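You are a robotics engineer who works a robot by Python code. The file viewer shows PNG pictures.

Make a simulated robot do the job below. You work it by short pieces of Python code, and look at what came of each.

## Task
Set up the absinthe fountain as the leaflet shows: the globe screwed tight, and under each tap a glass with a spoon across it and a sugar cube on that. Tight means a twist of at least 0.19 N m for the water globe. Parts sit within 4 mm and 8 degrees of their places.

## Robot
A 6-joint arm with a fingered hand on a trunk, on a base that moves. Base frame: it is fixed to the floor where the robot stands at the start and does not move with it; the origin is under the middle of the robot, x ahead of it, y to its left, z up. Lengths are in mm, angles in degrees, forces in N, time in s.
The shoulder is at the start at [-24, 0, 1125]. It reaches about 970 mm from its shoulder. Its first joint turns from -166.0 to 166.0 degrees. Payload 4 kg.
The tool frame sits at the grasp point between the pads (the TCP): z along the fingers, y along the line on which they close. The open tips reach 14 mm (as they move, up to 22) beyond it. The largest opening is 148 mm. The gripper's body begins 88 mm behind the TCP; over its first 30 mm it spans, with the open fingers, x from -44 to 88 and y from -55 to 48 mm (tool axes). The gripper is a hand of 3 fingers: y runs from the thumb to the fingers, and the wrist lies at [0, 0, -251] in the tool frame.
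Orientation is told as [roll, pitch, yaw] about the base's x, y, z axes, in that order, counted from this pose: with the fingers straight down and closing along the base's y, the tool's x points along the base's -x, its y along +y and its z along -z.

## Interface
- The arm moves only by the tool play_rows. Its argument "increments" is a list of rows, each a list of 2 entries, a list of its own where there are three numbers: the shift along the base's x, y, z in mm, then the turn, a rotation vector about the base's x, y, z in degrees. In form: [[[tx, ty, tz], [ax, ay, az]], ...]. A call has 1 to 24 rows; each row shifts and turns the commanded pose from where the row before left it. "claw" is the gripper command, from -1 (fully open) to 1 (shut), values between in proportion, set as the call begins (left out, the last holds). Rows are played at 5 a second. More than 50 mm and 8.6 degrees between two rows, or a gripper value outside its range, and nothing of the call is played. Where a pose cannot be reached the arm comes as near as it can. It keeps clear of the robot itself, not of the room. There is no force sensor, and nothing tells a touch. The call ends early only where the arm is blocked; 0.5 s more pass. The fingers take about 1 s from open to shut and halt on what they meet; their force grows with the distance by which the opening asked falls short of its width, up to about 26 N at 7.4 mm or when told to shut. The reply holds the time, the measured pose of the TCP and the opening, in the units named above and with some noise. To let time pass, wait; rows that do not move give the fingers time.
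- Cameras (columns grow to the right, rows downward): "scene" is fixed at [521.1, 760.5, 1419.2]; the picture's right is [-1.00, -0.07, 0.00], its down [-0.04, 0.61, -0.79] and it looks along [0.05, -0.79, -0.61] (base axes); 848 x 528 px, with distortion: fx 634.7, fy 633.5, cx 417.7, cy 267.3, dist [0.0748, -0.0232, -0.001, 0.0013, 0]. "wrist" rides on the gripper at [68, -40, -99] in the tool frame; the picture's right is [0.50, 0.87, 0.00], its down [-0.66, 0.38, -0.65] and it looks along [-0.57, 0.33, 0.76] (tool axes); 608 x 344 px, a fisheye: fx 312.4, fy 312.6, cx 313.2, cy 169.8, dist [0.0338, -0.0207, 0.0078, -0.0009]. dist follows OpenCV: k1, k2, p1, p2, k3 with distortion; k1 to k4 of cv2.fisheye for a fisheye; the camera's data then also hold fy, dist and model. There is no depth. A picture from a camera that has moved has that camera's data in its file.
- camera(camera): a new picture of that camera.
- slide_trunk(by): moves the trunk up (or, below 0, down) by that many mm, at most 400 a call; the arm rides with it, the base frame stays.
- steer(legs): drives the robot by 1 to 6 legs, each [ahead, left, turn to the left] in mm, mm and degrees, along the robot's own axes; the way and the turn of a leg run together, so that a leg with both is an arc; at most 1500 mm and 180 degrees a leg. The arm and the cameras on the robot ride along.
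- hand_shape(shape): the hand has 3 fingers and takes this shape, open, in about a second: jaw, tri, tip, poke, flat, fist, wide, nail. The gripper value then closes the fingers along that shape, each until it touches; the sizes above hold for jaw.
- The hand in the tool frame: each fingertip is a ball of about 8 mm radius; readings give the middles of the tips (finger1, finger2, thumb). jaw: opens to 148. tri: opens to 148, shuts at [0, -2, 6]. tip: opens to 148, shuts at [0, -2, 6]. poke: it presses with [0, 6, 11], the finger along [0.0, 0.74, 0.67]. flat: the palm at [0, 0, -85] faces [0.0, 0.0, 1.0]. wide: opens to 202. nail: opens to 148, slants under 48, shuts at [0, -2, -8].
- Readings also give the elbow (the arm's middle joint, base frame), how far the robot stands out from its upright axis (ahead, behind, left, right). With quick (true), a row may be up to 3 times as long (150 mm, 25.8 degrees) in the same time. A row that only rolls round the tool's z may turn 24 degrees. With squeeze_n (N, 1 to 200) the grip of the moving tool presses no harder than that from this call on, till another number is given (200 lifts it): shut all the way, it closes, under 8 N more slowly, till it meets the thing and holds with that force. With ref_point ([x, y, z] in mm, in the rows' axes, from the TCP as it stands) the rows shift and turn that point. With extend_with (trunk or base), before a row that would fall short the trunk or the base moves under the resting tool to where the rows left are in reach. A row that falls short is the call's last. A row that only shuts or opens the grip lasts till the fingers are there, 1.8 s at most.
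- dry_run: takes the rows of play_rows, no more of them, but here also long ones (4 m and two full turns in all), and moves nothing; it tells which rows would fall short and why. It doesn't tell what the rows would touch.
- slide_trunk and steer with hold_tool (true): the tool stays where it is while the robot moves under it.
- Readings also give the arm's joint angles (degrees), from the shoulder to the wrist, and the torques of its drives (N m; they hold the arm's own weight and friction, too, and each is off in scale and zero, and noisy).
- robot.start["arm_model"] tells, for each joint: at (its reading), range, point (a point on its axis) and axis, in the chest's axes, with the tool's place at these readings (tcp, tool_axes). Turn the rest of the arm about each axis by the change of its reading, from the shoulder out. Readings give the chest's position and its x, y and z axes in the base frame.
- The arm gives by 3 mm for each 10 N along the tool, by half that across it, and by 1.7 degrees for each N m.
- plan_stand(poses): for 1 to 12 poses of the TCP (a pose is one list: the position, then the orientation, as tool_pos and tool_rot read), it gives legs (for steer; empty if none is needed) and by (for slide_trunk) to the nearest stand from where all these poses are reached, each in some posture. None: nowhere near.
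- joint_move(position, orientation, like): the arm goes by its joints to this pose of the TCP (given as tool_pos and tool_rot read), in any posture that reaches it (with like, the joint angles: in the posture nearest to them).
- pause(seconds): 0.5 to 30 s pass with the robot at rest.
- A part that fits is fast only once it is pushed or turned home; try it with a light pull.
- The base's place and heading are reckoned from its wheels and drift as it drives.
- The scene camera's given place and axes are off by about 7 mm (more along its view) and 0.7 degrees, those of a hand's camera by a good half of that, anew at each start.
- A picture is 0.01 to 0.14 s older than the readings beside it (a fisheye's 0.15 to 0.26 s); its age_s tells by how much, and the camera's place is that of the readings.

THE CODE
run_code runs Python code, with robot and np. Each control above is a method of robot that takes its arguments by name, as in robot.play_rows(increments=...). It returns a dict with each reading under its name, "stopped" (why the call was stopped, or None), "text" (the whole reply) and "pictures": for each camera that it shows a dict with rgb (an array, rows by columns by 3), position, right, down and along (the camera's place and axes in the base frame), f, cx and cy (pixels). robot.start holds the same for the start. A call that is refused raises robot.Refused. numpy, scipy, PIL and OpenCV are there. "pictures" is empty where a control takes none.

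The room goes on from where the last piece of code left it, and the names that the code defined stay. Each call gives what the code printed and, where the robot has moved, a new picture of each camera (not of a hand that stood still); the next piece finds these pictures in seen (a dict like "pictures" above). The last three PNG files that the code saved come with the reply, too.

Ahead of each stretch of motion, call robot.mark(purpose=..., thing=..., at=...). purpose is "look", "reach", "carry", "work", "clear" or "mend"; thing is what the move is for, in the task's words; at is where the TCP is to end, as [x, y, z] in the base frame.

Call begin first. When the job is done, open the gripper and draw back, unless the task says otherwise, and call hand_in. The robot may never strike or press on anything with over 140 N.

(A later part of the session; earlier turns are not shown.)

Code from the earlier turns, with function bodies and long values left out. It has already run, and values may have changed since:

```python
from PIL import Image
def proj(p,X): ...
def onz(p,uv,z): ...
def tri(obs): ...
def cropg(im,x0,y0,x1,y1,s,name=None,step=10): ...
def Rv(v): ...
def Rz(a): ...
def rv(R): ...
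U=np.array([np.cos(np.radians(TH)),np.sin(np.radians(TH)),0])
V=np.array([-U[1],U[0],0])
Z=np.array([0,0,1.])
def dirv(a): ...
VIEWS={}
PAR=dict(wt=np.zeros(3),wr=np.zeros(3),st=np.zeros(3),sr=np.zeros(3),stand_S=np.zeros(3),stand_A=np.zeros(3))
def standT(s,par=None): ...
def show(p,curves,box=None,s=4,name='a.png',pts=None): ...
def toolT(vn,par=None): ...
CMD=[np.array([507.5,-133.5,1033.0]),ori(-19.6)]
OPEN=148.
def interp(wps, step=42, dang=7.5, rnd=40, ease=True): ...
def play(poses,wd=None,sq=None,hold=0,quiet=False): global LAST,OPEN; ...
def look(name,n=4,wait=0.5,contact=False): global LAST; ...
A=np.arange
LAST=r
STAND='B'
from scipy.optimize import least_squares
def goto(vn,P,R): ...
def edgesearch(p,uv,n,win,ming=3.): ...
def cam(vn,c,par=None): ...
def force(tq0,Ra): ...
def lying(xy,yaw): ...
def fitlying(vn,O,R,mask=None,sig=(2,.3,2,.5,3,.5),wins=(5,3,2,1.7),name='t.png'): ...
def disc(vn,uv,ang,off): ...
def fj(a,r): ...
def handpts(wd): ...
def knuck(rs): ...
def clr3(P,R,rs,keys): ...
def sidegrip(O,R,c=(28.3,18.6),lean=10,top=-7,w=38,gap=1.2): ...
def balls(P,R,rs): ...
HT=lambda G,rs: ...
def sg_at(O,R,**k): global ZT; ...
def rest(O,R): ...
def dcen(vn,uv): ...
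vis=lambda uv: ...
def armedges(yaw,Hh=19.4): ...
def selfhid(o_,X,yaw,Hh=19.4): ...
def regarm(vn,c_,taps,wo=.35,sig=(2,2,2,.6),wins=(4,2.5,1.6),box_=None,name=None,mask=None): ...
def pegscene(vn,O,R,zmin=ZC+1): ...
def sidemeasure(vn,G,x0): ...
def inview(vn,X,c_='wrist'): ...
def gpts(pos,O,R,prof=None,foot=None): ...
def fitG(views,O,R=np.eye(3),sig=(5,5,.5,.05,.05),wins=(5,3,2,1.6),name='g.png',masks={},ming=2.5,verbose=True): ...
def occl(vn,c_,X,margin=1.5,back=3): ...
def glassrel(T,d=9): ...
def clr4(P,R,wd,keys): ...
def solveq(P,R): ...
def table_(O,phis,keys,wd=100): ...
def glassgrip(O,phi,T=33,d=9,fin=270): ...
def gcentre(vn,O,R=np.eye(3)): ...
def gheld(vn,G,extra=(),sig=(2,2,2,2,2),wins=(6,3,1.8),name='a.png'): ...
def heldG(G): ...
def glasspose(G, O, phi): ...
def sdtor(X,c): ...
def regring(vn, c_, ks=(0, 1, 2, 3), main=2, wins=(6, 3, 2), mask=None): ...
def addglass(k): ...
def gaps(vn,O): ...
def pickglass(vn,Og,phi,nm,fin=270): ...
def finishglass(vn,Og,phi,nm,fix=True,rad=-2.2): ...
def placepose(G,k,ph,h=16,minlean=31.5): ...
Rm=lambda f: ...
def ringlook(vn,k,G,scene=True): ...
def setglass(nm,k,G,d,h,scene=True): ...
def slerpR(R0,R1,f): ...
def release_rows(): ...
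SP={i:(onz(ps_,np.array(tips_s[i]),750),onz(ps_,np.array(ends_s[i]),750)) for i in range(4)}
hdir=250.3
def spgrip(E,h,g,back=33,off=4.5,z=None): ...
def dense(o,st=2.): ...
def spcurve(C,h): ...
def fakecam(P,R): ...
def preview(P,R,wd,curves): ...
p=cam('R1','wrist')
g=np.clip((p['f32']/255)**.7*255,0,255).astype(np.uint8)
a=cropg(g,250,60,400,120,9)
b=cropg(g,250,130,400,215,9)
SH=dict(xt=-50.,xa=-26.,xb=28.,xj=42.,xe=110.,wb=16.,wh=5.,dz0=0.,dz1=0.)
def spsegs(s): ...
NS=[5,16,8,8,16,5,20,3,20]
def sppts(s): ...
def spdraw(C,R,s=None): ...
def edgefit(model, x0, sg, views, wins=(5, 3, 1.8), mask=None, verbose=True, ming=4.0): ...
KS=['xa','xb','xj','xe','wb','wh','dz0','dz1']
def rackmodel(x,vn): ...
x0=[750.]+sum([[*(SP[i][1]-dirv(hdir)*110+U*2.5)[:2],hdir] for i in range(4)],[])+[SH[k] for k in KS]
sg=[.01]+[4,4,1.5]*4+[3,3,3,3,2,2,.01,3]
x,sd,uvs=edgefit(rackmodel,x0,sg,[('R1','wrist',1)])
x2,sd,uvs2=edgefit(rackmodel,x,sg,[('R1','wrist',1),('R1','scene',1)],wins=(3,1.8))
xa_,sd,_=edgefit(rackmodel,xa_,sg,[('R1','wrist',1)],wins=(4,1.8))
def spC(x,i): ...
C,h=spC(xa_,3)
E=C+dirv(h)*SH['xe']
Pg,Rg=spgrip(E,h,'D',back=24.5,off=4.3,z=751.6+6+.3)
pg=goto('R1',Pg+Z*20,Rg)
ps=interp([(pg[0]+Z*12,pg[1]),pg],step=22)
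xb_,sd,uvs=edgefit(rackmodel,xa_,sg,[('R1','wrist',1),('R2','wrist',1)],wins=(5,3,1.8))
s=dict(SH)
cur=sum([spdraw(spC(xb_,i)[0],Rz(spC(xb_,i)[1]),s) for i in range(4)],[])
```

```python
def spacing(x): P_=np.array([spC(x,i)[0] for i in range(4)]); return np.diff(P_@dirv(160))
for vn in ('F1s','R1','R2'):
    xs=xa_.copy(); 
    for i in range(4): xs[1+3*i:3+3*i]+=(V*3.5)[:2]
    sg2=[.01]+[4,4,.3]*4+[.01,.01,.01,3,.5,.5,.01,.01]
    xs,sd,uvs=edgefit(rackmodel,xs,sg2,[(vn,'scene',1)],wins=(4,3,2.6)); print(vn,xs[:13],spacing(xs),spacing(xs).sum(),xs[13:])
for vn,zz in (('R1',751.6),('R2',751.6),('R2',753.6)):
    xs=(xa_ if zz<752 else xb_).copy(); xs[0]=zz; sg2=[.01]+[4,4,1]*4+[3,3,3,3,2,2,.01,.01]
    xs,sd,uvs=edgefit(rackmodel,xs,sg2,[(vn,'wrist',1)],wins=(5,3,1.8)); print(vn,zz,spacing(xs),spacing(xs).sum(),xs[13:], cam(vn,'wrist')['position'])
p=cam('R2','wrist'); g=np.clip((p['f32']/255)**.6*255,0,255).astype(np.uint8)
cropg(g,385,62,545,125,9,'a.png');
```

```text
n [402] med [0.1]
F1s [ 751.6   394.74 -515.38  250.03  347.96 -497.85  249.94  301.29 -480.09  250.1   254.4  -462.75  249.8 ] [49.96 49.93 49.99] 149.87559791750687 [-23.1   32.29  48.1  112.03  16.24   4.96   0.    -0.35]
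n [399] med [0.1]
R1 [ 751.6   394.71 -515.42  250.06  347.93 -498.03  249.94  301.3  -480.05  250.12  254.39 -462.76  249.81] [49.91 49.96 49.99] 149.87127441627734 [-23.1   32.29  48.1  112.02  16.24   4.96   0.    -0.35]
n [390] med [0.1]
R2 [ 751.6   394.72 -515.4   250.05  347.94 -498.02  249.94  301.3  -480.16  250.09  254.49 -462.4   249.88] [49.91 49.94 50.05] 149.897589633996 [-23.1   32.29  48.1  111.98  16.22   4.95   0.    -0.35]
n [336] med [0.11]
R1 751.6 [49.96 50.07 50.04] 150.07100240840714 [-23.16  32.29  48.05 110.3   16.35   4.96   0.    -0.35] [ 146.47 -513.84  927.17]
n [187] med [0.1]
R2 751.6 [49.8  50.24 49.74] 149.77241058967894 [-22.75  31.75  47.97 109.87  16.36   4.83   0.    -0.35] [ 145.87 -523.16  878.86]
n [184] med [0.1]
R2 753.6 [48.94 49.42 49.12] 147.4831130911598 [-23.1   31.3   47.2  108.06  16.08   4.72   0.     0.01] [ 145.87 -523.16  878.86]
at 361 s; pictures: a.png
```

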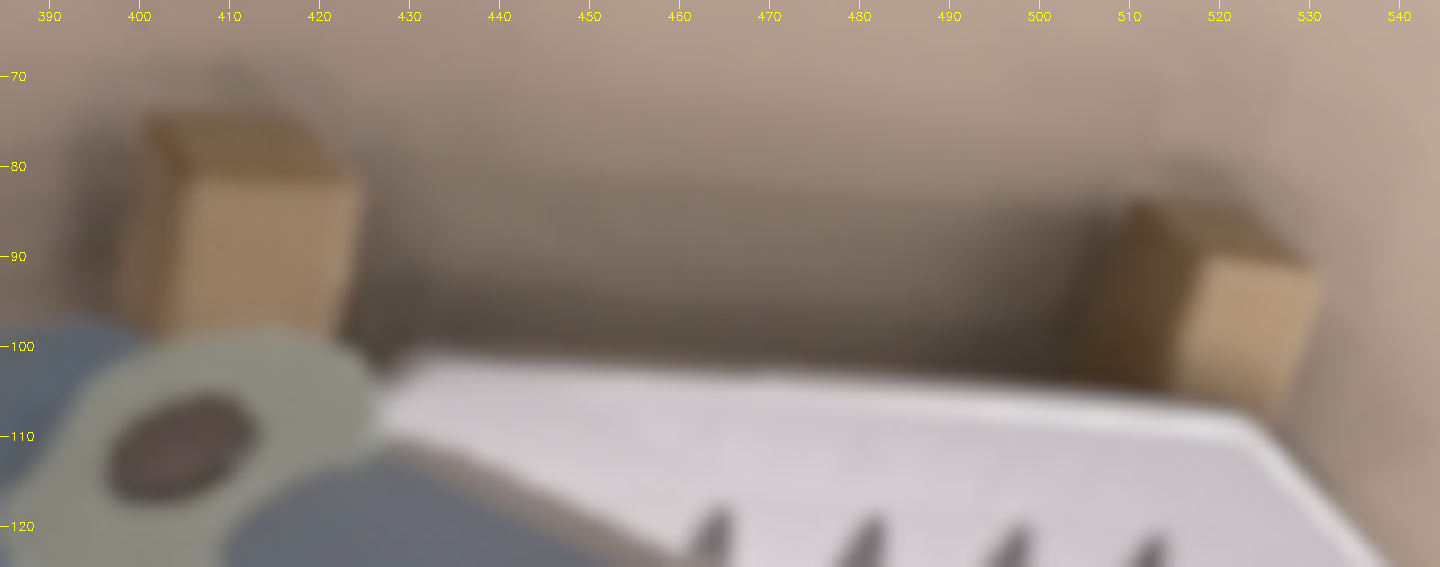

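```python
def regsp(vn,xref,sig=(3,3,3,.3,.3,.3),wins=(5,3,1.8),idx=(0,1,2,3)):
    # register a wrist view on the spoons in the rack
    PAR['e_'+vn]=np.zeros(6); P0=toolT(vn)[0]; N=sum(NS); sel=np.concatenate([np.arange(N)+N*i for i in idx]); X,T=rackmodel(xref,vn); X=X[sel];T=T[sel]
    def m(x,vn_): Ri=Rv(x[3:]).T; return (X-P0-x[:3])@Ri.T+P0,T@Ri.T
    x,sd,uv=edgefit(m,np.zeros(6),sig,[(vn,'wrist',1)],wins=wins)
    Rs,ts=standT(STAND); PAR['e_'+vn]=np.r_[Rs.T@x[:3],Rs.T@x[3:]]; print(vn,'view off',x,'+-',sd); return uv[0]
XR=xa_.copy(); XR[0]=751.6
regsp('R1',XR); regsp('R2',XR)
p1=cam('R1','wrist'); p2=cam('R2','wrist')
for top,bot in (((405.7,81.7),(401,74.5)),((519,90),(510.3,84)),((424.3,82),(418.5,75))):
    for zt in (749.6,):
        T_=onz(p2,np.array(top),zt); hs=A(4,16,.05); e=[np.linalg.norm(proj(p2,(T_-Z*h_)[None])[0]-bot) for h_ in hs]; print(T_,hs[np.argmin(e)],min(e), (T_-spC(XR,3)[0])@dirv(250.1))
g=np.clip((p1['f32']/255)**.6*255,0,255).astype(np.uint8)
cropg(g,350,35,490,80,10,'a.png');
print(toolT('R2'),VIEWS['R2']['last']['fingertips'])
```

```text
n [336] med [0.1]
R1 view off [-0.02 -0.02  0.21  0.03  0.06  0.  ] +- [0.1  0.2  0.32 0.08 0.08 0.06]
n [187] med [0.1]
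R2 view off [-1.42 -0.63  0.49  0.03  0.05 -0.  ] +- [0.12 0.26 0.21 0.12 0.07 0.1 ]
[ 214.96 -502.39  749.6 ] 8.449999999999985 0.23693185902745886 46.999898641507336
[ 236.7  -441.53  749.6 ] 8.299999999999985 1.515544740185033 -17.629634305253568
[ 217.8  -493.64  749.6 ] 8.549999999999983 0.6298970009335011 37.798013607147944
(array([ 220.26, -547.91,  778.55]), array([[-0.64,  0.77,  0.  ],
       [ 0.77,  0.64,  0.  ],
       [ 0.  ,  0.  , -1.  ]])) [[21.5, 12.0, 4.5], [-20.5, 12.1, 5.7], [0.6, -25.5, 6.1]]
at 361 s; pictures: a.png
```

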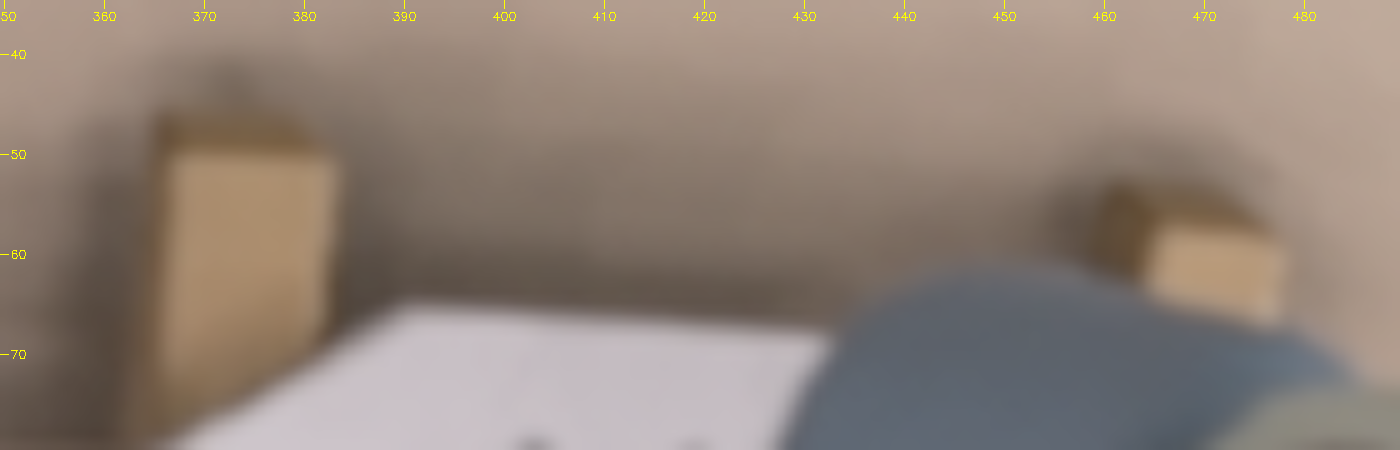

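```python
p1=cam('R1','wrist'); p2=cam('R2','wrist')
for a,b in (((366.8,50),(405.7,81.7)),((383.7,50.5),(424.3,82)),((465.3,57),(519,90)),((478.7,58.5),(531.5,92)),((365,46),(401,74.5)),((460.5,52.8),(510.3,84))):
    print(tri([(p1,np.array(a)),(p2,np.array(b))]))
C4,h4=spC(XR,3); ex=dirv(250.1); ey=dirv(340.1)
def railmodel(x,vn):
    z,y0,a0,a1,b0,b1,zb=x; P=[];T=[]
    def seg(p,q,n): 
        p=C4*[1,1,0]+ex*p[0]+ey*p[1]+Z*p[2]; q=C4*[1,1,0]+ex*q[0]+ey*q[1]+Z*q[2]; P.append(p+(q-p)*np.linspace(.15,.85,n)[:,None]); T.append(np.tile((q-p)/np.linalg.norm(q-p),(n,1)))
    for u0,u1 in ((a0,a1),(b0,b1)):
        seg((u0,y0,z),(u1,y0,z),5); seg((u0,y0,zb),(u1,y0,zb),5)
        for u in (u0,u1):
            seg((u,y0,z),(u,-17,z),5)
            for k in range(3): seg((u,17+50*k,z),(u,33+50*k,z),5)
    return np.vstack(P),np.vstack(T)
xr,sd,uvs=edgefit(railmodel,[749,-25,47,37.8,-17.6,-27,740.5],[3,3,3,3,3,3,3],[('R1','wrist',1),('R2','wrist',1)],wins=(3,2,1.5),ming=2); print(xr,sd)
a=show(p1,[q[None] for q in railmodel(xr,0)[0]],(340,35,500,200),5,None,uvs[0]); b=show(p2,[q[None] for q in railmodel(xr,0)[0]],(380,65,540,230),5,None,uvs[1]); Image.fromarray(np.hstack([a,b])).save('a.png')
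```

```text
(array([ 214.72, -502.71,  750.33]), [array([ 0.2, -0.3]), array([-0.3,  0.4])])
(array([ 220.3 , -492.63,  745.2 ]), [array([ 0., -0.]), array([-0.,  0.])])
(array([ 236.54, -442.16,  750.26]), [array([ 0.3, -0.5]), array([-0.3,  0.6])])
(array([ 241.66, -431.64,  747.5 ]), [array([ 0. , -0.1]), array([-0. ,  0.1])])
(array([ 216.01, -502.41,  739.41]), [array([ 0.2, -0.3]), array([-0.3,  0.3])])
(array([ 238.28, -441.3 ,  739.75]), [array([ 0., -0.]), array([-0.,  0.])])
n [86, 64] med [0.37, 0.3]
[749.48 -25.2   47.44  37.59 -17.46 -27.22 740.43] [0.46 0.21 0.15 0.17 0.34 0.37 0.6 ]
at 361 s; pictures: a.png
```

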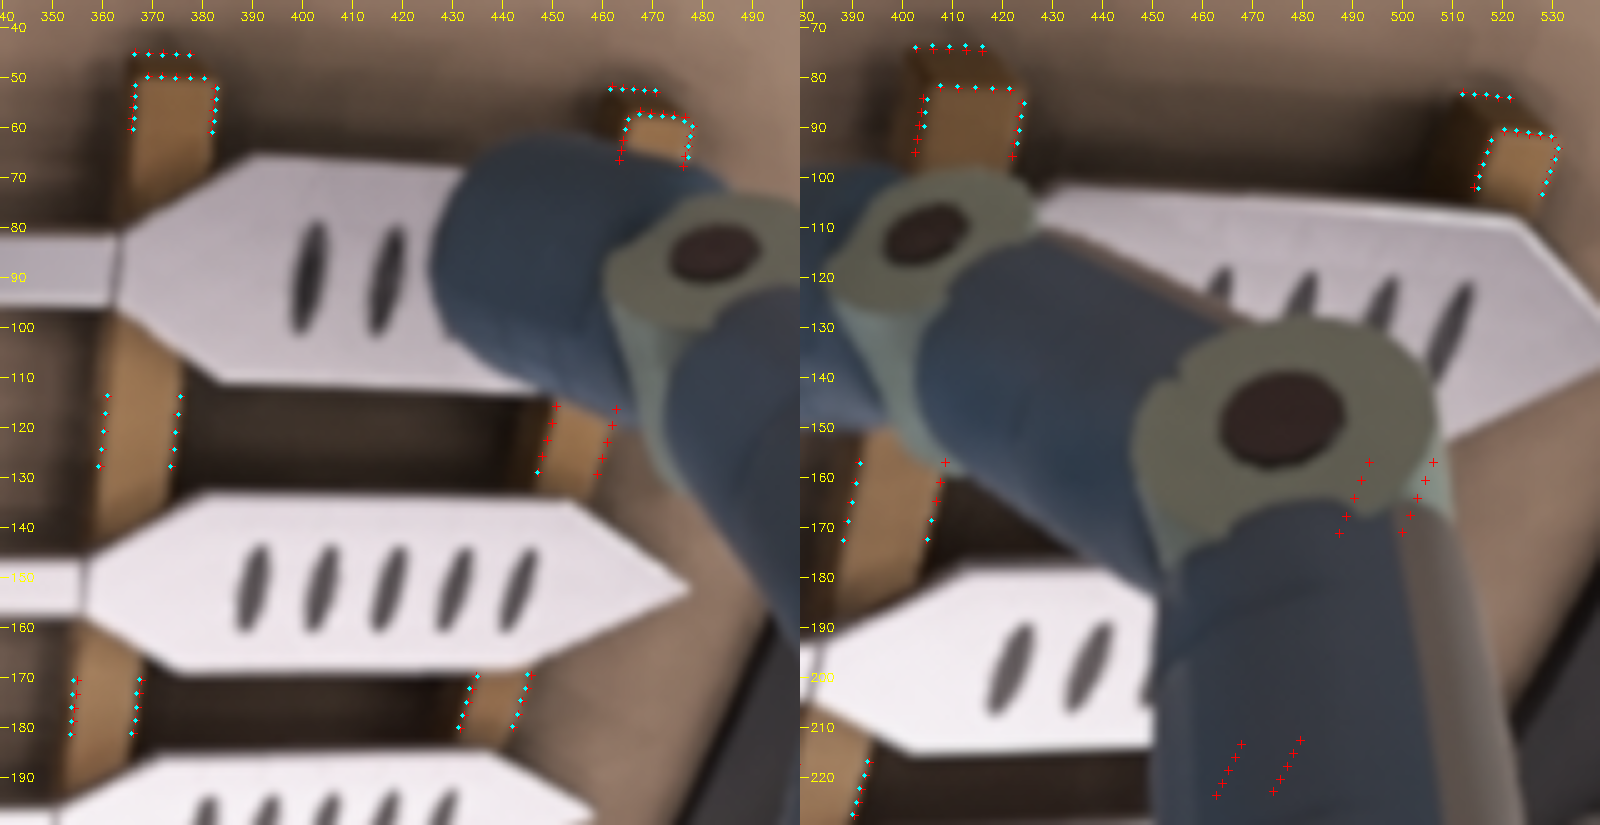

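```python
SH.update(zip(KS,XR[13:])); SH['dz1']=0.
def spballs(vn,C,R,rs=None):
    P,Rt=toolT(vn); 
    if rs is None: rs=[8+OPEN/2]*3
    b=(balls(P,Rt,rs)-C)@R; print('balls in spoon frame',b.round(1).tolist(),'gaps',(np.abs(b[:,1])-10.3-SH['wh']).round(1)); return b
C,h=spC(XR,3); E=C+dirv(h)*SH['xe']
Pg,Rg=spgrip(E,h,'D',back=24.5,off=4.3,z=758.0)
pg=goto('R2',Pg,Rg); print(pg[0]-CMD[0],rv(pg[1]@CMD[1].T))
robot.mark(purpose='reach',thing='spoon',at=[float(v) for v in pg[0]])
play([(pg[0]+Z*z,pg[1]) for z in (13,6,2,0)]); look('R3',n=10,wait=0)
uv=regsp('R3',XR); print(toolT('R3')[0]-Pg); b=spballs('R3',C,Rz(h))
cur=sum([spdraw(spC(XR,i)[0],Rz(spC(XR,i)[1])) for i in range(4)],[])
show(cam('R3','wrist'),cur,(220,80,590,330),3,'a.png',uv);
```

```text
[  1.29   1.86 -20.55] [-0.12  0.04  0.2 ]
t 362.2 pos [225.7, -545.4, 757.5] err [ 4.27 -0.02  1.19] [ 0.35 -0.34 -0.07] w 34.9 q [52.2, 54.4, 0.0, 90.2, 11.8, 31.4, -122.2] 
   tq [1.62, -21.34, -0.24, -5.89, 0.11, -0.02, -0.07] tips [[20.9, 13.4, 5.1], [-21.4, 11.6, 5.7], [0.6, -25.5, 6.1]]
R3 P [ 224.48 -545.71  757.8 ] read-Pm [ 0.77  0.53 -0.25] Pm-cmd-b [ 1.49 -0.75 -0.16] rot-cmd [ 0.33 -0.39 -0.12] w 34.9
n [195] med [0.17]
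R3 view off [-1.51 -0.92  1.84  0.15  0.2  -0.02] +- [0.13 0.2  0.17 0.09 0.06 0.09]
[1.32 0.28 1.64]
balls in spoon frame [[61.4, -17.0, 2.2], [84.9, 24.2, 2.0], [108.9, -16.7, 2.0]] gaps [1.8 9.  1.4]
at 362 s; pictures: scene, wrist, a.png
```

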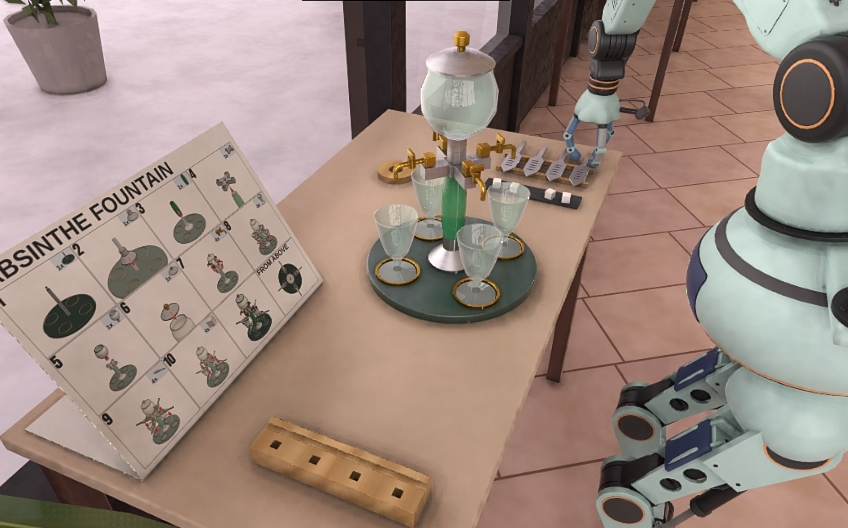

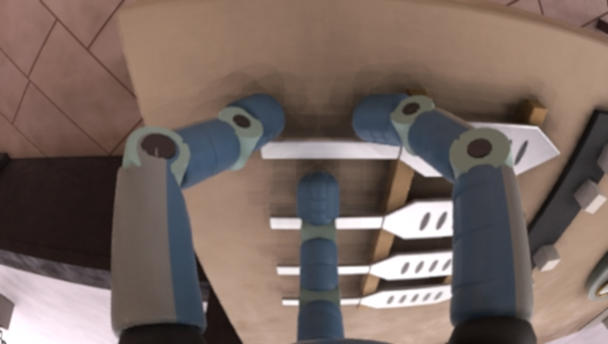

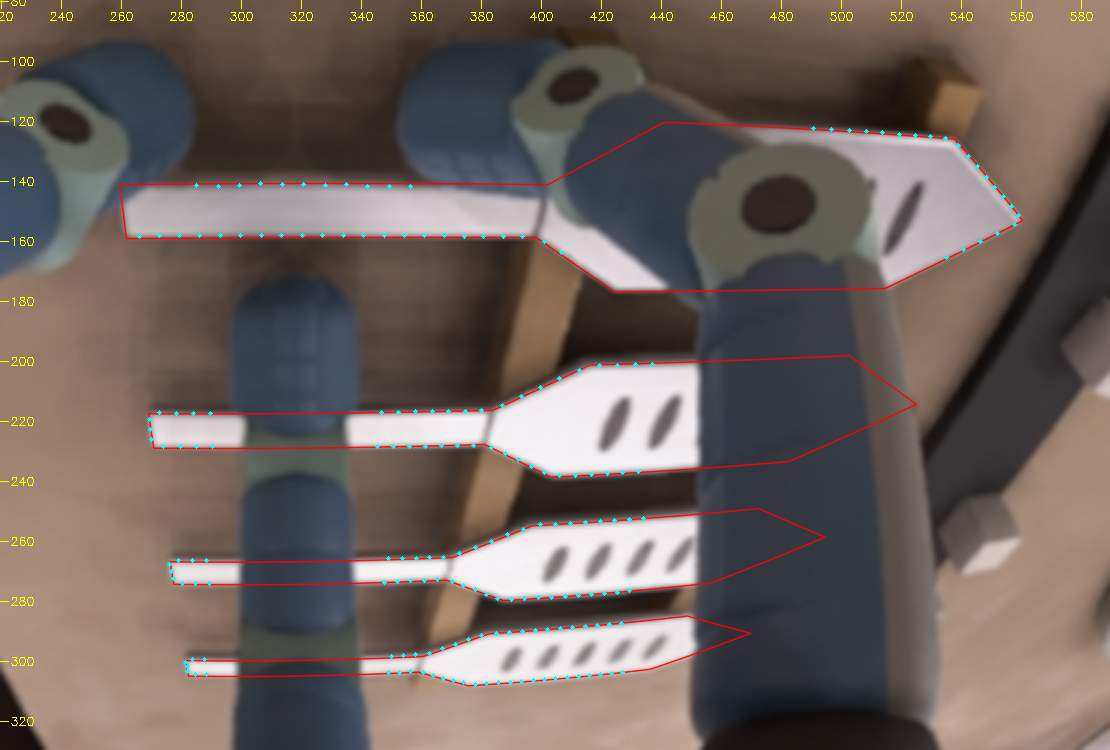

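```python
def ballcirc(p,c,r):
    d=c-p['position']; L=np.linalg.norm(d); d/=L; a=np.cross(d,Z); a/=np.linalg.norm(a); b=np.cross(d,a); t=np.radians(A(0,361,6.))
    return c-d*r*r/L+r*np.sqrt(1-(r/L)**2)*(np.cos(t)[:,None]*a+np.sin(t)[:,None]*b)
ims=[]
for vn in ('R2','R3'):
    p=cam(vn,'wrist'); P,R=toolT(vn); cs=[ballcirc(p,c,10.3) for c in balls(P,R,[25]*3)]
    p=dict(p); p['rgb']=np.clip((p['f32']/255)**.6*255,0,255).astype(np.uint8)
    ims.append(show(p,cs,(225,80,415,225),5,None))
Image.fromarray(np.hstack(ims)).save('a.png')
print(VIEWS['R2']['last']['joint torques'],VIEWS['R3']['last']['joint torques'])
print(force(np.array(VIEWS['R2']['last']['joint torques']),np.eye(3)))
```

```text
[2.17, -22.02, -0.47, -5.62, 0.02, 0.08, -0.1] [1.62, -21.34, -0.24, -5.89, 0.11, -0.02, -0.07]
[ 1.06 -0.73 -1.64]
at 362 s; pictures: a.png
```

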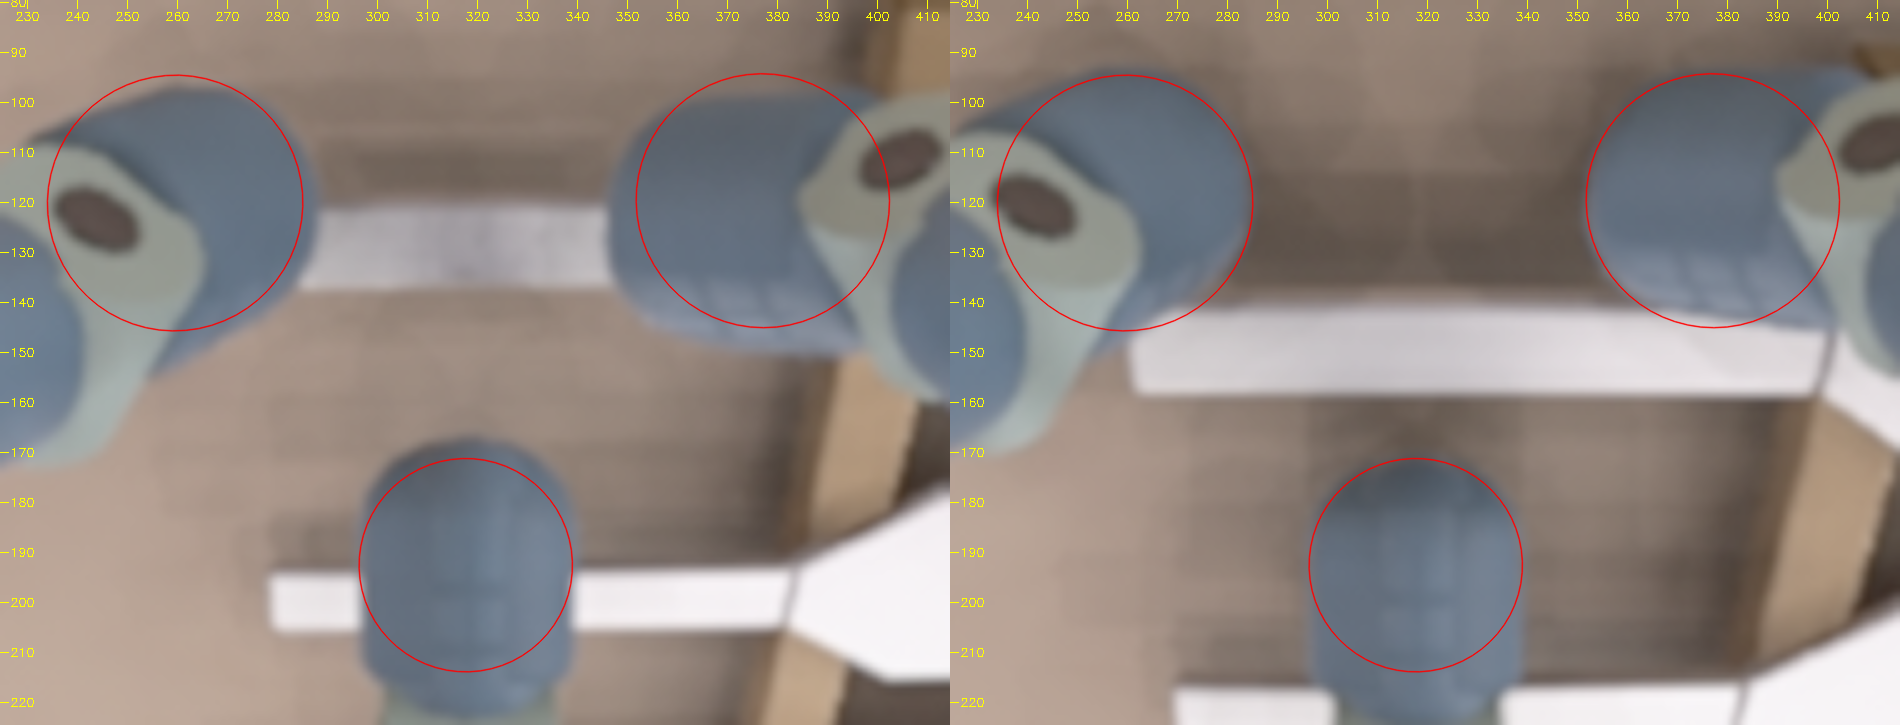

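```python
d=dirv(h-90)*1.9-Z*1.7+dirv(h)*.5
play([(CMD[0]+d,CMD[1])]); look('R4',n=10,wait=0)
uv=regsp('R4',XR); print(toolT('R4')[0]-Pg); b=spballs('R4',C,Rz(h))
```

```text
t 362.7 pos [221.8, -544.8, 757.4] err [2.32 0.4  2.79] [ 0.35 -0.34 -0.07] w 34.9 q [52.4, 54.4, 0.0, 90.5, 12.0, 31.1, -122.5] 
   tq [1.97, -21.75, -0.13, -5.64, 0.13, 0.03, -0.13] tips [[20.9, 13.4, 5.1], [-21.4, 11.6, 5.7], [0.6, -25.5, 6.1]]
R4 P [ 222.07 -545.28  756.97] read-Pm [-0.52  0.6   0.11] Pm-cmd-b [ 0.84 -0.39  1.09] rot-cmd [ 0.39 -0.29 -0.1 ] w 34.9
n [198] med [0.19]
R4 view off [-0.08 -0.44  0.76  0.09  0.05  0.02] +- [0.13 0.17 0.17 0.08 0.06 0.08]
[ 0.33  1.19 -0.27]
balls in spoon frame [[60.9, -18.3, 0.2], [84.3, 23.0, 0.1], [108.4, -17.9, 0.0]] gaps [3.  7.7 2.6]
at 363 s; pictures: scene, wrist
```

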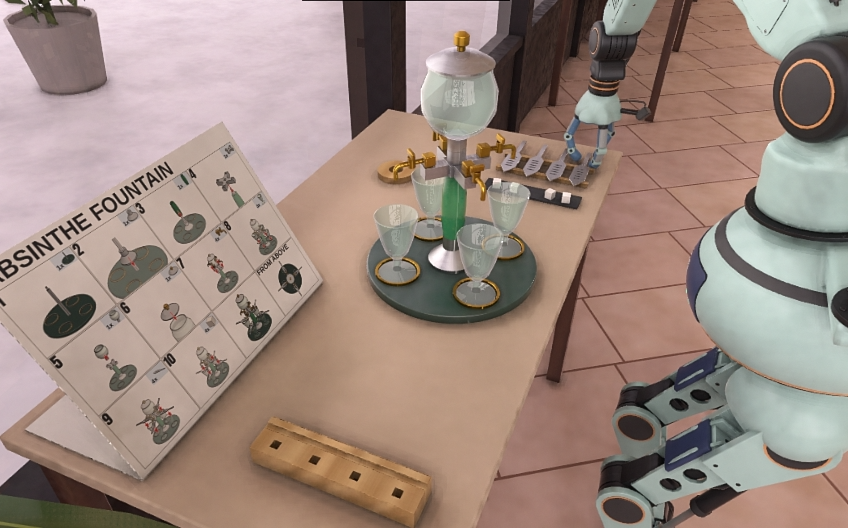

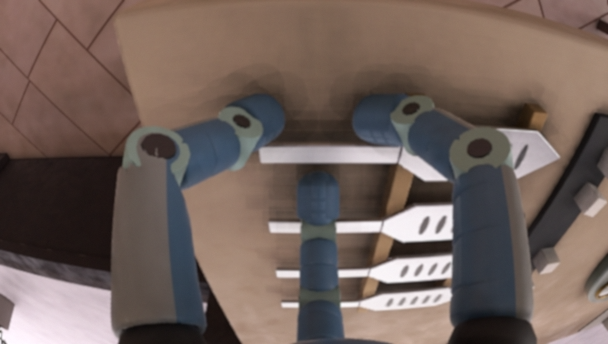

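```python
def spfit(views,C,R,sig=(3,3,3,4,4,4),wins=(6,3,1.8),name='a.png',piv=None,mask=None):
    P,T=sppts(SH); piv=np.array([85.,0,0]) if piv is None else piv
    def pose(x): R2=R@Rv(x[3:]); return C+R@(x[:3]+piv)-R2@piv,R2
    def m(x,vn): C2,R2=pose(x); return C2+P@R2.T,T@R2.T
    x,sd,uvs=edgefit(m,np.zeros(6),sig,views,wins=wins,mask=mask); C2,R2=pose(x)
    print('spoon',C2,'head',np.degrees(np.arctan2(R2[1,0],R2[0,0])).round(2),'handle up',np.degrees(np.arcsin(R2[2,0])).round(2),'roll',np.degrees(np.arcsin(R2[2,1])).round(2),'dx',x,'+-',sd)
    if name:
        ims=[]
        for (vn,c,_),uv in zip(views,uvs):
            p=cam(vn,c); a=proj(p,np.vstack(spdraw(C2,R2))); m_=20 if c=='wrist' else 10; box=[a[:,0].min()-m_,a[:,1].min()-m_,a[:,0].max()+m_,a[:,1].max()+m_]
            ims.append(show(p,spdraw(C2,R2),box,max(2,min(12,int(900/max(box[2]-box[0],box[3]-box[1])+.5))),None,uv))
        Hh=max(i.shape[0] for i in ims); Image.fromarray(np.hstack([np.pad(i,((0,Hh-i.shape[0]),(0,0),(0,0))) for i in ims])).save(name)
    return C2,R2
def tipr(): return np.linalg.norm(np.array(LAST['fingertips'])[:,:2],axis=1)
robot.mark(purpose='reach',thing='spoon',at=[float(v) for v in CMD[0]])
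play([],wd=0,sq=8,hold=1); look('R5',n=10,wait=0,contact=True)
regsp('R5',XR,idx=(0,1,2))
C1,R1=spfit([('R5','wrist',1)],C,Rz(h),sig=(2,2,1,2,1,2)); print(tipr()); spballs('R5',C1,R1,tipr())
```

```text
t 364.0 pos [221.9, -544.8, 757.1] err [2.42 0.4  2.49] [ 0.29 -0.26 -0.07] w 12.3 q [52.4, 54.4, 0.0, 90.4, 12.0, 31.1, -122.5] 
   tq [1.65, -21.46, -0.44, -5.83, 0.07, -0.03, -0.18] tips [[11.9, 5.8, 5.9], [-15.4, 9.9, 5.8], [-0.7, -12.9, 5.7]]
R5 P [ 222.41 -545.35  756.94] read-Pm [-0.51  0.55  0.16] Pm-cmd-b [ 0.93 -0.35  0.73] rot-cmd [ 0.36 -0.25 -0.11] w 12.3
n [123] med [0.11]
R5 view off [-1.35 -0.44  0.68  0.03 -0.07 -0.05] +- [0.28 0.27 0.3  0.11 0.08 0.12]
n [44] med [0.16]
spoon [ 252.63 -466.29  752.48] head -108.16 handle up -0.88 roll -0.85 dx [ 0.18  0.35 -0.42 -0.87  0.87  1.74] +- [1.24 0.66 0.81 0.61 0.48 0.41]
[13.24 18.31 12.92]
balls in spoon frame [[70.9, -13.1, 0.1], [85.1, 15.1, 0.7], [97.7, -13.5, 0.4]] gaps [-2.2 -0.1 -1.7]
at 364 s; pictures: scene, wrist, a.png
```

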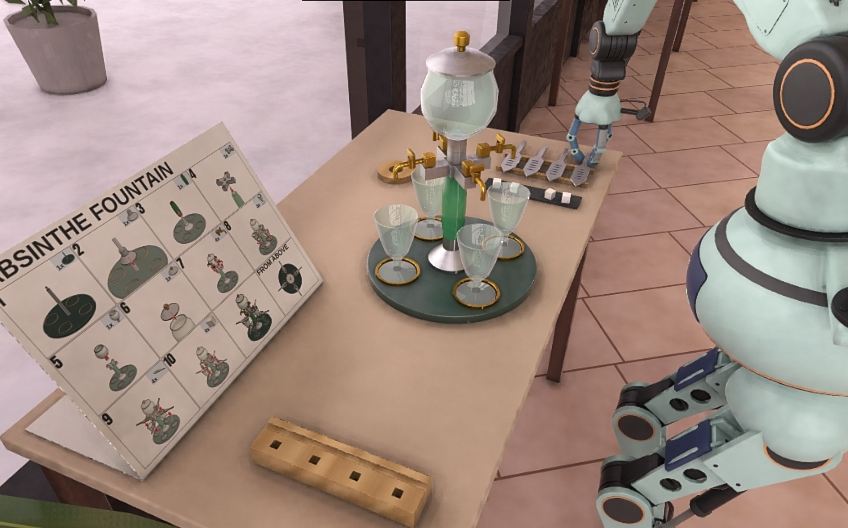

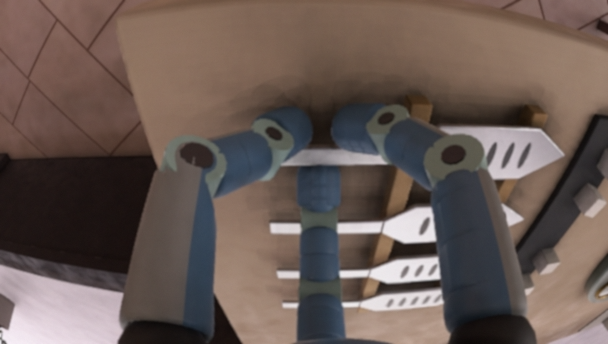

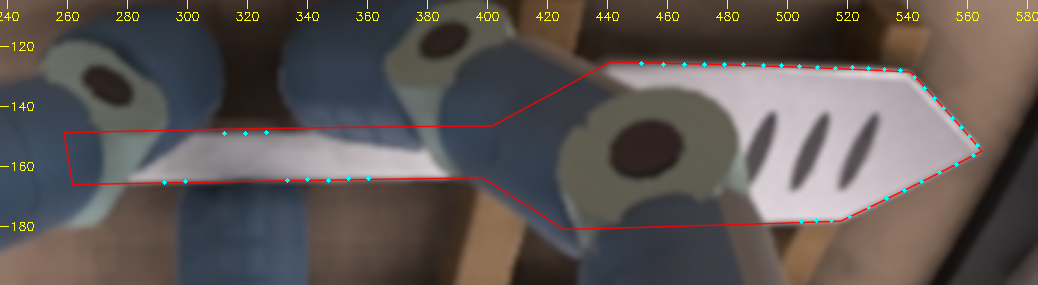

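```python
def inhand(vn,C,R): P,Rt=toolT(vn); return (Rt.T@(C-P),Rt.T@R)
def fromhand(vn,G): P,Rt=toolT(vn); return P+Rt@G[0],Rt@G[1]
Gs=inhand('R5',C1,R1)
P0_,R0__=CMD
robot.mark(purpose='carry',thing='spoon',at=[float(v) for v in P0_+Z*24])
play([(P0_+Z*z,R0__) for z in (1.5,4,9,16,24)]); look('R6',n=10,wait=0)
regsp('R6',XR,idx=(0,1,2))
C1,R1=spfit([('R6','wrist',1)],*fromhand('R6',Gs),sig=(1.5,1.5,1,4,6,3),wins=(12,6,3,1.8)); print(tipr()); spballs('R6',C1,R1,tipr())
```

```text
t 365.4 pos [221.8, -545.4, 781.5] err [ 2.32 -0.2   2.89] [ 0.29 -0.26 -0.07] w 11.6 q [52.6, 51.5, 0.0, 91.5, 11.4, 32.9, -122.0] 
   tq [1.94, -20.73, -0.53, -6.08, -0.03, 0.16, -0.07] tips [[6.5, 0.8, 4.3], [-13.6, 7.9, 6.5], [-0.1, -10.1, 3.6]]
R6 P [ 221.57 -545.83  781.22] read-Pm [ 0.19  0.78 -0.16] Pm-cmd-b [ 0.13 -1.18  1.45] rot-cmd [ 0.29 -0.28 -0.11] w 11.6
n [114] med [0.1]
R6 view off [-0.45 -0.4  -1.24  0.02 -0.06 -0.11] +- [0.23 0.33 0.36 0.12 0.1  0.13]
n [5] med [0.04]
spoon [ 253.73 -467.16  772.89] head -108.9 handle up 0.44 roll 0.57 dx [ 0.08  0.03 -0.    1.38 -1.25 -0.68] +- [1.46 1.18 0.96 2.01 0.8  0.75]
[ 6.55 15.73 10.1 ]
balls in spoon frame [[76.8, -10.0, 0.6], [84.8, 12.5, 0.4], [95.3, -12.0, 0.4]] gaps [-5.3 -2.7 -3.3]
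at 365 s; pictures: scene, wrist, a.png
```

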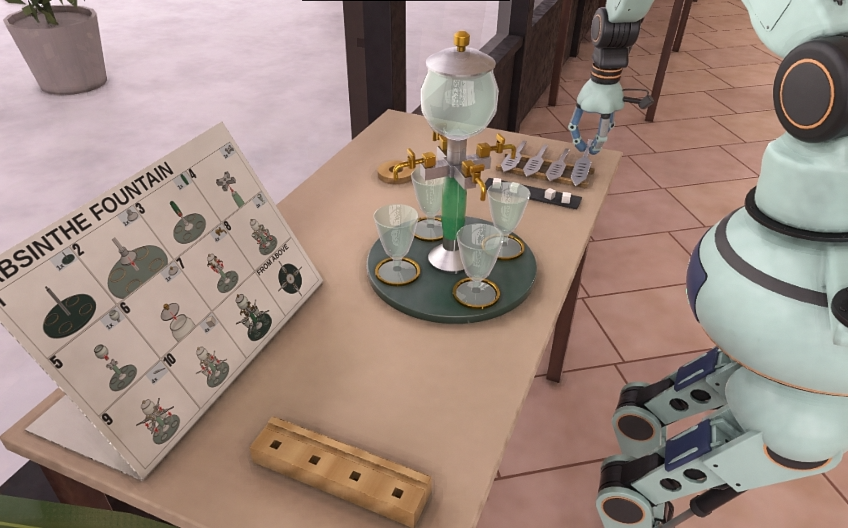

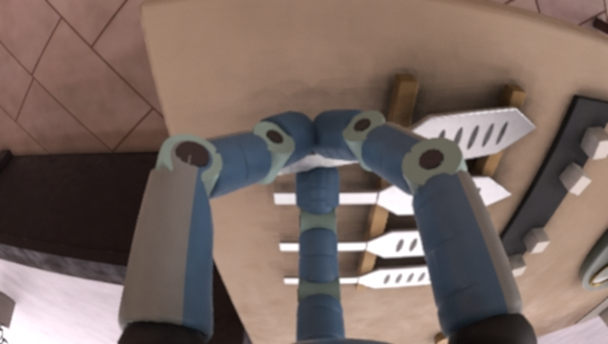

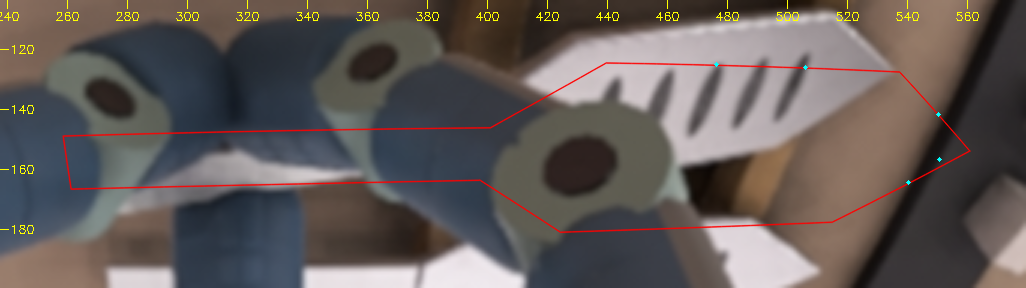

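```python
C0,R0s=fromhand('R6',Gs); piv=np.array([85.,0,0])
Rg_=R0s@Rv(np.array([0,-11.,0])); Cg=C0+R0s@piv-Rg_@piv
C1,R1=spfit([('R6','wrist',1)],Cg,Rg_,sig=(2,2,2,10,6,5),wins=(10,6,3,1.8)); spballs('R6',C1,R1,tipr())
print('tip',C1+R1@[-50,0,0],'rail pts',C1+R1@[-27,0,0],C1+R1@[47,0,0], 'tips',LAST['fingertips'])
p=cam('R6','scene'); show(p,spdraw(C1,R1),(555,115,625,195),11,'b.png');
```

```text
n [36] med [0.1]
spoon [ 253.7  -468.58  757.01] head -107.82 handle up 11.63 roll -3.86 dx [-0.18  2.02  0.68 -3.07 -1.46  0.18] +- [1.06 1.01 1.29 0.61 0.44 0.4 ]
balls in spoon frame [[77.1, -11.9, 0.6], [85.4, 10.5, 0.5], [95.2, -14.0, -3.3]] gaps [-3.4 -4.7 -1.3]
tip [ 268.68 -421.96  746.93] rail pts [ 261.79 -443.41  751.57] [ 239.61 -512.41  766.49] tips [[6.5, 0.8, 4.3], [-13.6, 7.9, 6.5], [-0.1, -10.1, 3.6]]
at 365 s; pictures: a.png, b.png
```

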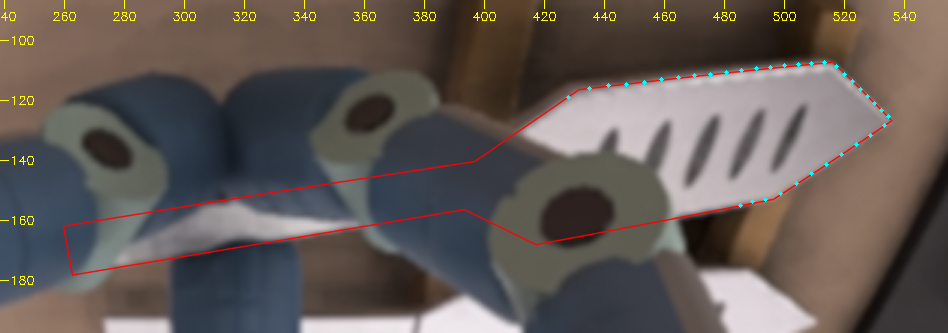

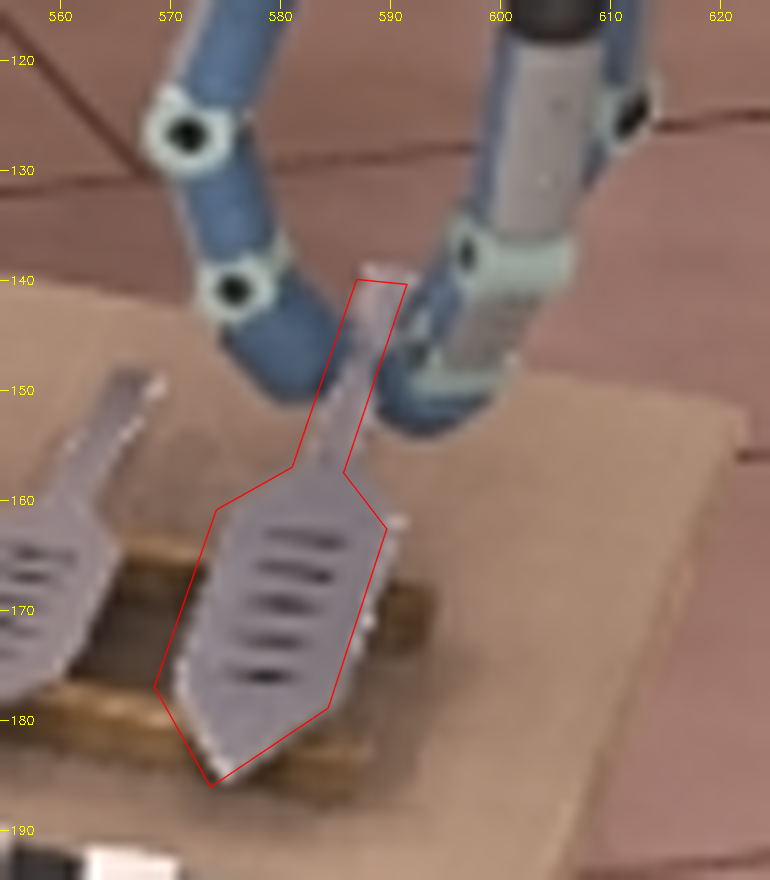

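```python
Gs=inhand('R6',C1,R1)
P0_,R0__=CMD
robot.mark(purpose='carry',thing='spoon',at=[float(v) for v in P0_+Z*8])
play([(P0_+Z*z,R0__) for z in (2,5,8)]); look('R7',n=10,wait=0.5)
regsp('R7',XR,idx=(0,1,2))
C1,R1=spfit([('R7','wrist',1)],*fromhand('R7',Gs),sig=(1.5,1.5,1,4,6,3),wins=(10,6,3,1.8)); print(tipr()); spballs('R7',C1,R1,tipr())
print('rail pts',C1+R1@[-27,0,0])
```

```text
t 366.5 pos [222.9, -546.7, 788.9] err [ 3.42 -1.5   2.29] [ 0.29 -0.26 -0.07] w 11.6 q [52.7, 50.6, 0.0, 91.7, 11.2, 33.6, -121.9] 
   tq [2.16, -21.98, -0.03, -6.01, 0.0, 0.12, -0.06] tips [[6.5, 0.8, 4.3], [-13.6, 7.9, 6.5], [-0.1, -10.1, 3.6]]
R7 P [ 222.47 -545.82  788.31] read-Pm [ 0.1  -0.53  0.65] Pm-cmd-b [ 1.42 -1.17  0.15] rot-cmd [ 0.33 -0.29 -0.05] w 11.6
n [106] med [0.11]
R7 view off [-1.4  -1.01  0.89  0.06 -0.07 -0.01] +- [0.26 0.45 0.4  0.15 0.11 0.15]
n [38] med [0.17]
spoon [ 252.84 -470.39  759.83] head -107.48 handle up 15.89 roll -4.9 dx [-0.14  0.1  -0.23 -1.09 -4.35 -0.17] +- [0.86 0.72 0.76 0.48 0.32 0.33]
[ 6.55 15.73 10.1 ]
balls in spoon frame [[77.3, -12.0, 1.2], [85.5, 10.4, 0.9], [95.1, -14.0, -4.1]] gaps [-3.2 -4.9 -1.3]
rail pts [ 260.64 -445.62  752.44]
at 367 s; pictures: scene, wrist, a.png
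```

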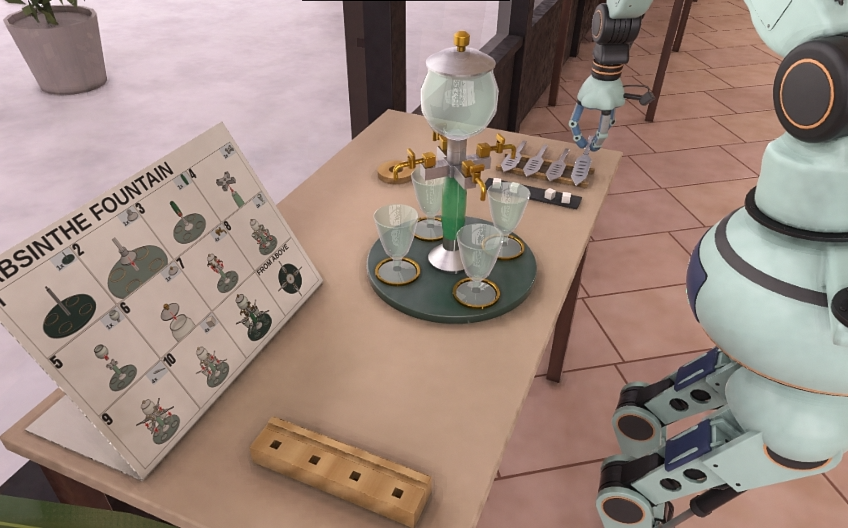

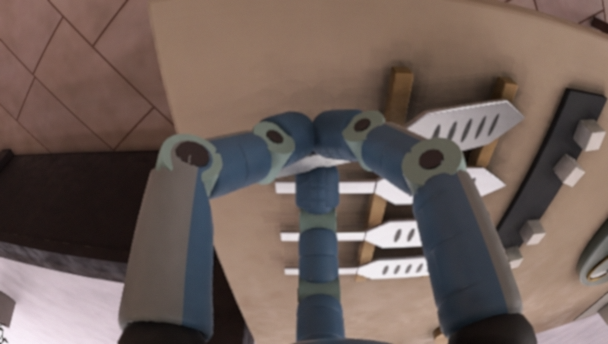

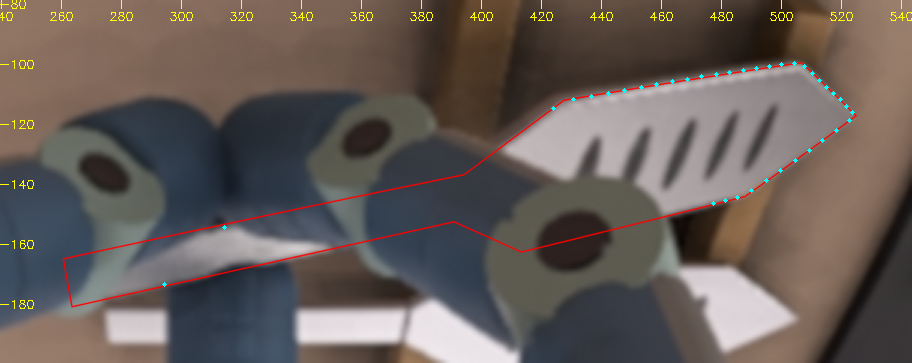

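```python
ims=[]
for vn in ('R5','R7'):
    p=dict(cam(vn,'wrist')); P,R=toolT(vn); tp=np.array(VIEWS[vn]['last']['fingertips']); cs=[ballcirc(p,P+R@(t+dirv(a)*2.4),10.3) for t,a in zip(tp,(30,150,270))]
    p['rgb']=np.clip((p['f32']/255)**.6*255,0,255).astype(np.uint8)
    ims.append(show(p,cs,(245,95,400,220),6,None))
Image.fromarray(np.hstack(ims)).save('a.png')
ims=[]
for vn in ('R4','R5','R6','R7'):
    p=dict(cam(vn,'scene')); ims.append(cropg(p['rgb'],568,122,608,178,11))
Image.fromarray(np.hstack(ims)).save('b.png')
for vn in ('N2','N4','N5','N6','P4','P7','Q4','Q6','H2','H3','I3','I4','J4','J5','M3','M4','E3','E4','C3','B3'):
    if vn in VIEWS and 'last' in VIEWS[vn]: print(vn,VIEWS[vn]['last']['fingertips'],VIEWS[vn]['last']['width'])
```

```text
N2 [[46.0, 26.9, 6.7], [-46.1, 27.3, 5.8], [0.0, -53.2, 6.8]] 90.7
N4 [[33.3, 17.8, 5.1], [-31.0, 17.2, 5.3], [-0.1, -42.0, 6.0]] 63.7
N5 [[31.8, 17.8, 4.3], [-31.8, 17.2, 6.0], [0.1, -40.9, 5.4]] 62.9
N6 [[31.8, 17.8, 4.3], [-31.8, 17.2, 6.0], [0.1, -40.9, 5.4]] 63.1
P4 [[34.0, 20.0, 6.3], [-29.1, 16.8, 5.2], [0.3, -39.0, 5.0]] 61.9
P7 [[31.9, 20.2, 4.8], [-29.2, 17.7, 5.5], [0.3, -39.0, 5.0]] 61.4
Q4 [[37.7, 19.8, 6.5], [-28.7, 18.1, 5.2], [0.0, -40.5, 5.0]] 63.4
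Q6 [[34.3, 20.9, 5.3], [-29.5, 17.2, 5.7], [0.0, -40.5, 5.0]] 63.5
H2 [[35.2, 19.6, 6.0], [-35.2, 20.2, 6.3], [1.1, -41.2, 6.0]] 64.6
H3 [[9.3, 5.9, 4.9], [-9.5, 6.1, 6.1], [0.0, -38.5, 5.9]] 34.3
I3 [[34.9, 19.8, 5.1], [-11.0, 6.4, 7.5], [-0.6, -10.8, 7.1]] 18.8
I4 [[18.3, 12.0, 2.3], [-11.2, 8.3, 6.0], [-0.3, -4.9, 3.4]] 14.8
J4 [[15.5, 5.8, 1.9], [-2.8, 4.3, 4.9], [0.3, -23.5, 2.0]] 29.9
J5 [[34.7, 19.2, 6.2], [-34.5, 21.3, 6.1], [-0.4, -40.9, 5.9]] 66.6
M3 [[33.5, 19.5, 5.8], [-33.0, 18.9, 6.1], [0.1, -41.9, 6.1]] 65.4
M4 [[33.2, 18.1, 5.9], [-32.8, 18.3, 5.1], [-1.0, -40.7, 6.2]] 63.2
E3 [[14.2, 7.4, 4.9], [-12.9, 8.2, 6.2], [-0.1, -16.0, 6.8]] 17.8
E4 [[13.2, 9.0, 4.4], [-12.7, 8.7, 6.5], [0.0, -14.3, 5.3]] 17.9
C3 [[25.6, 18.5, 4.0], [-24.7, 19.2, 3.9], [0.1, -57.1, 5.4]] 74.1
B3 [[20.1, 13.1, 3.4], [-18.6, 11.4, 4.8], [0.4, -21.4, 5.3]] 33.8
at 367 s; pictures: a.png, b.png
```

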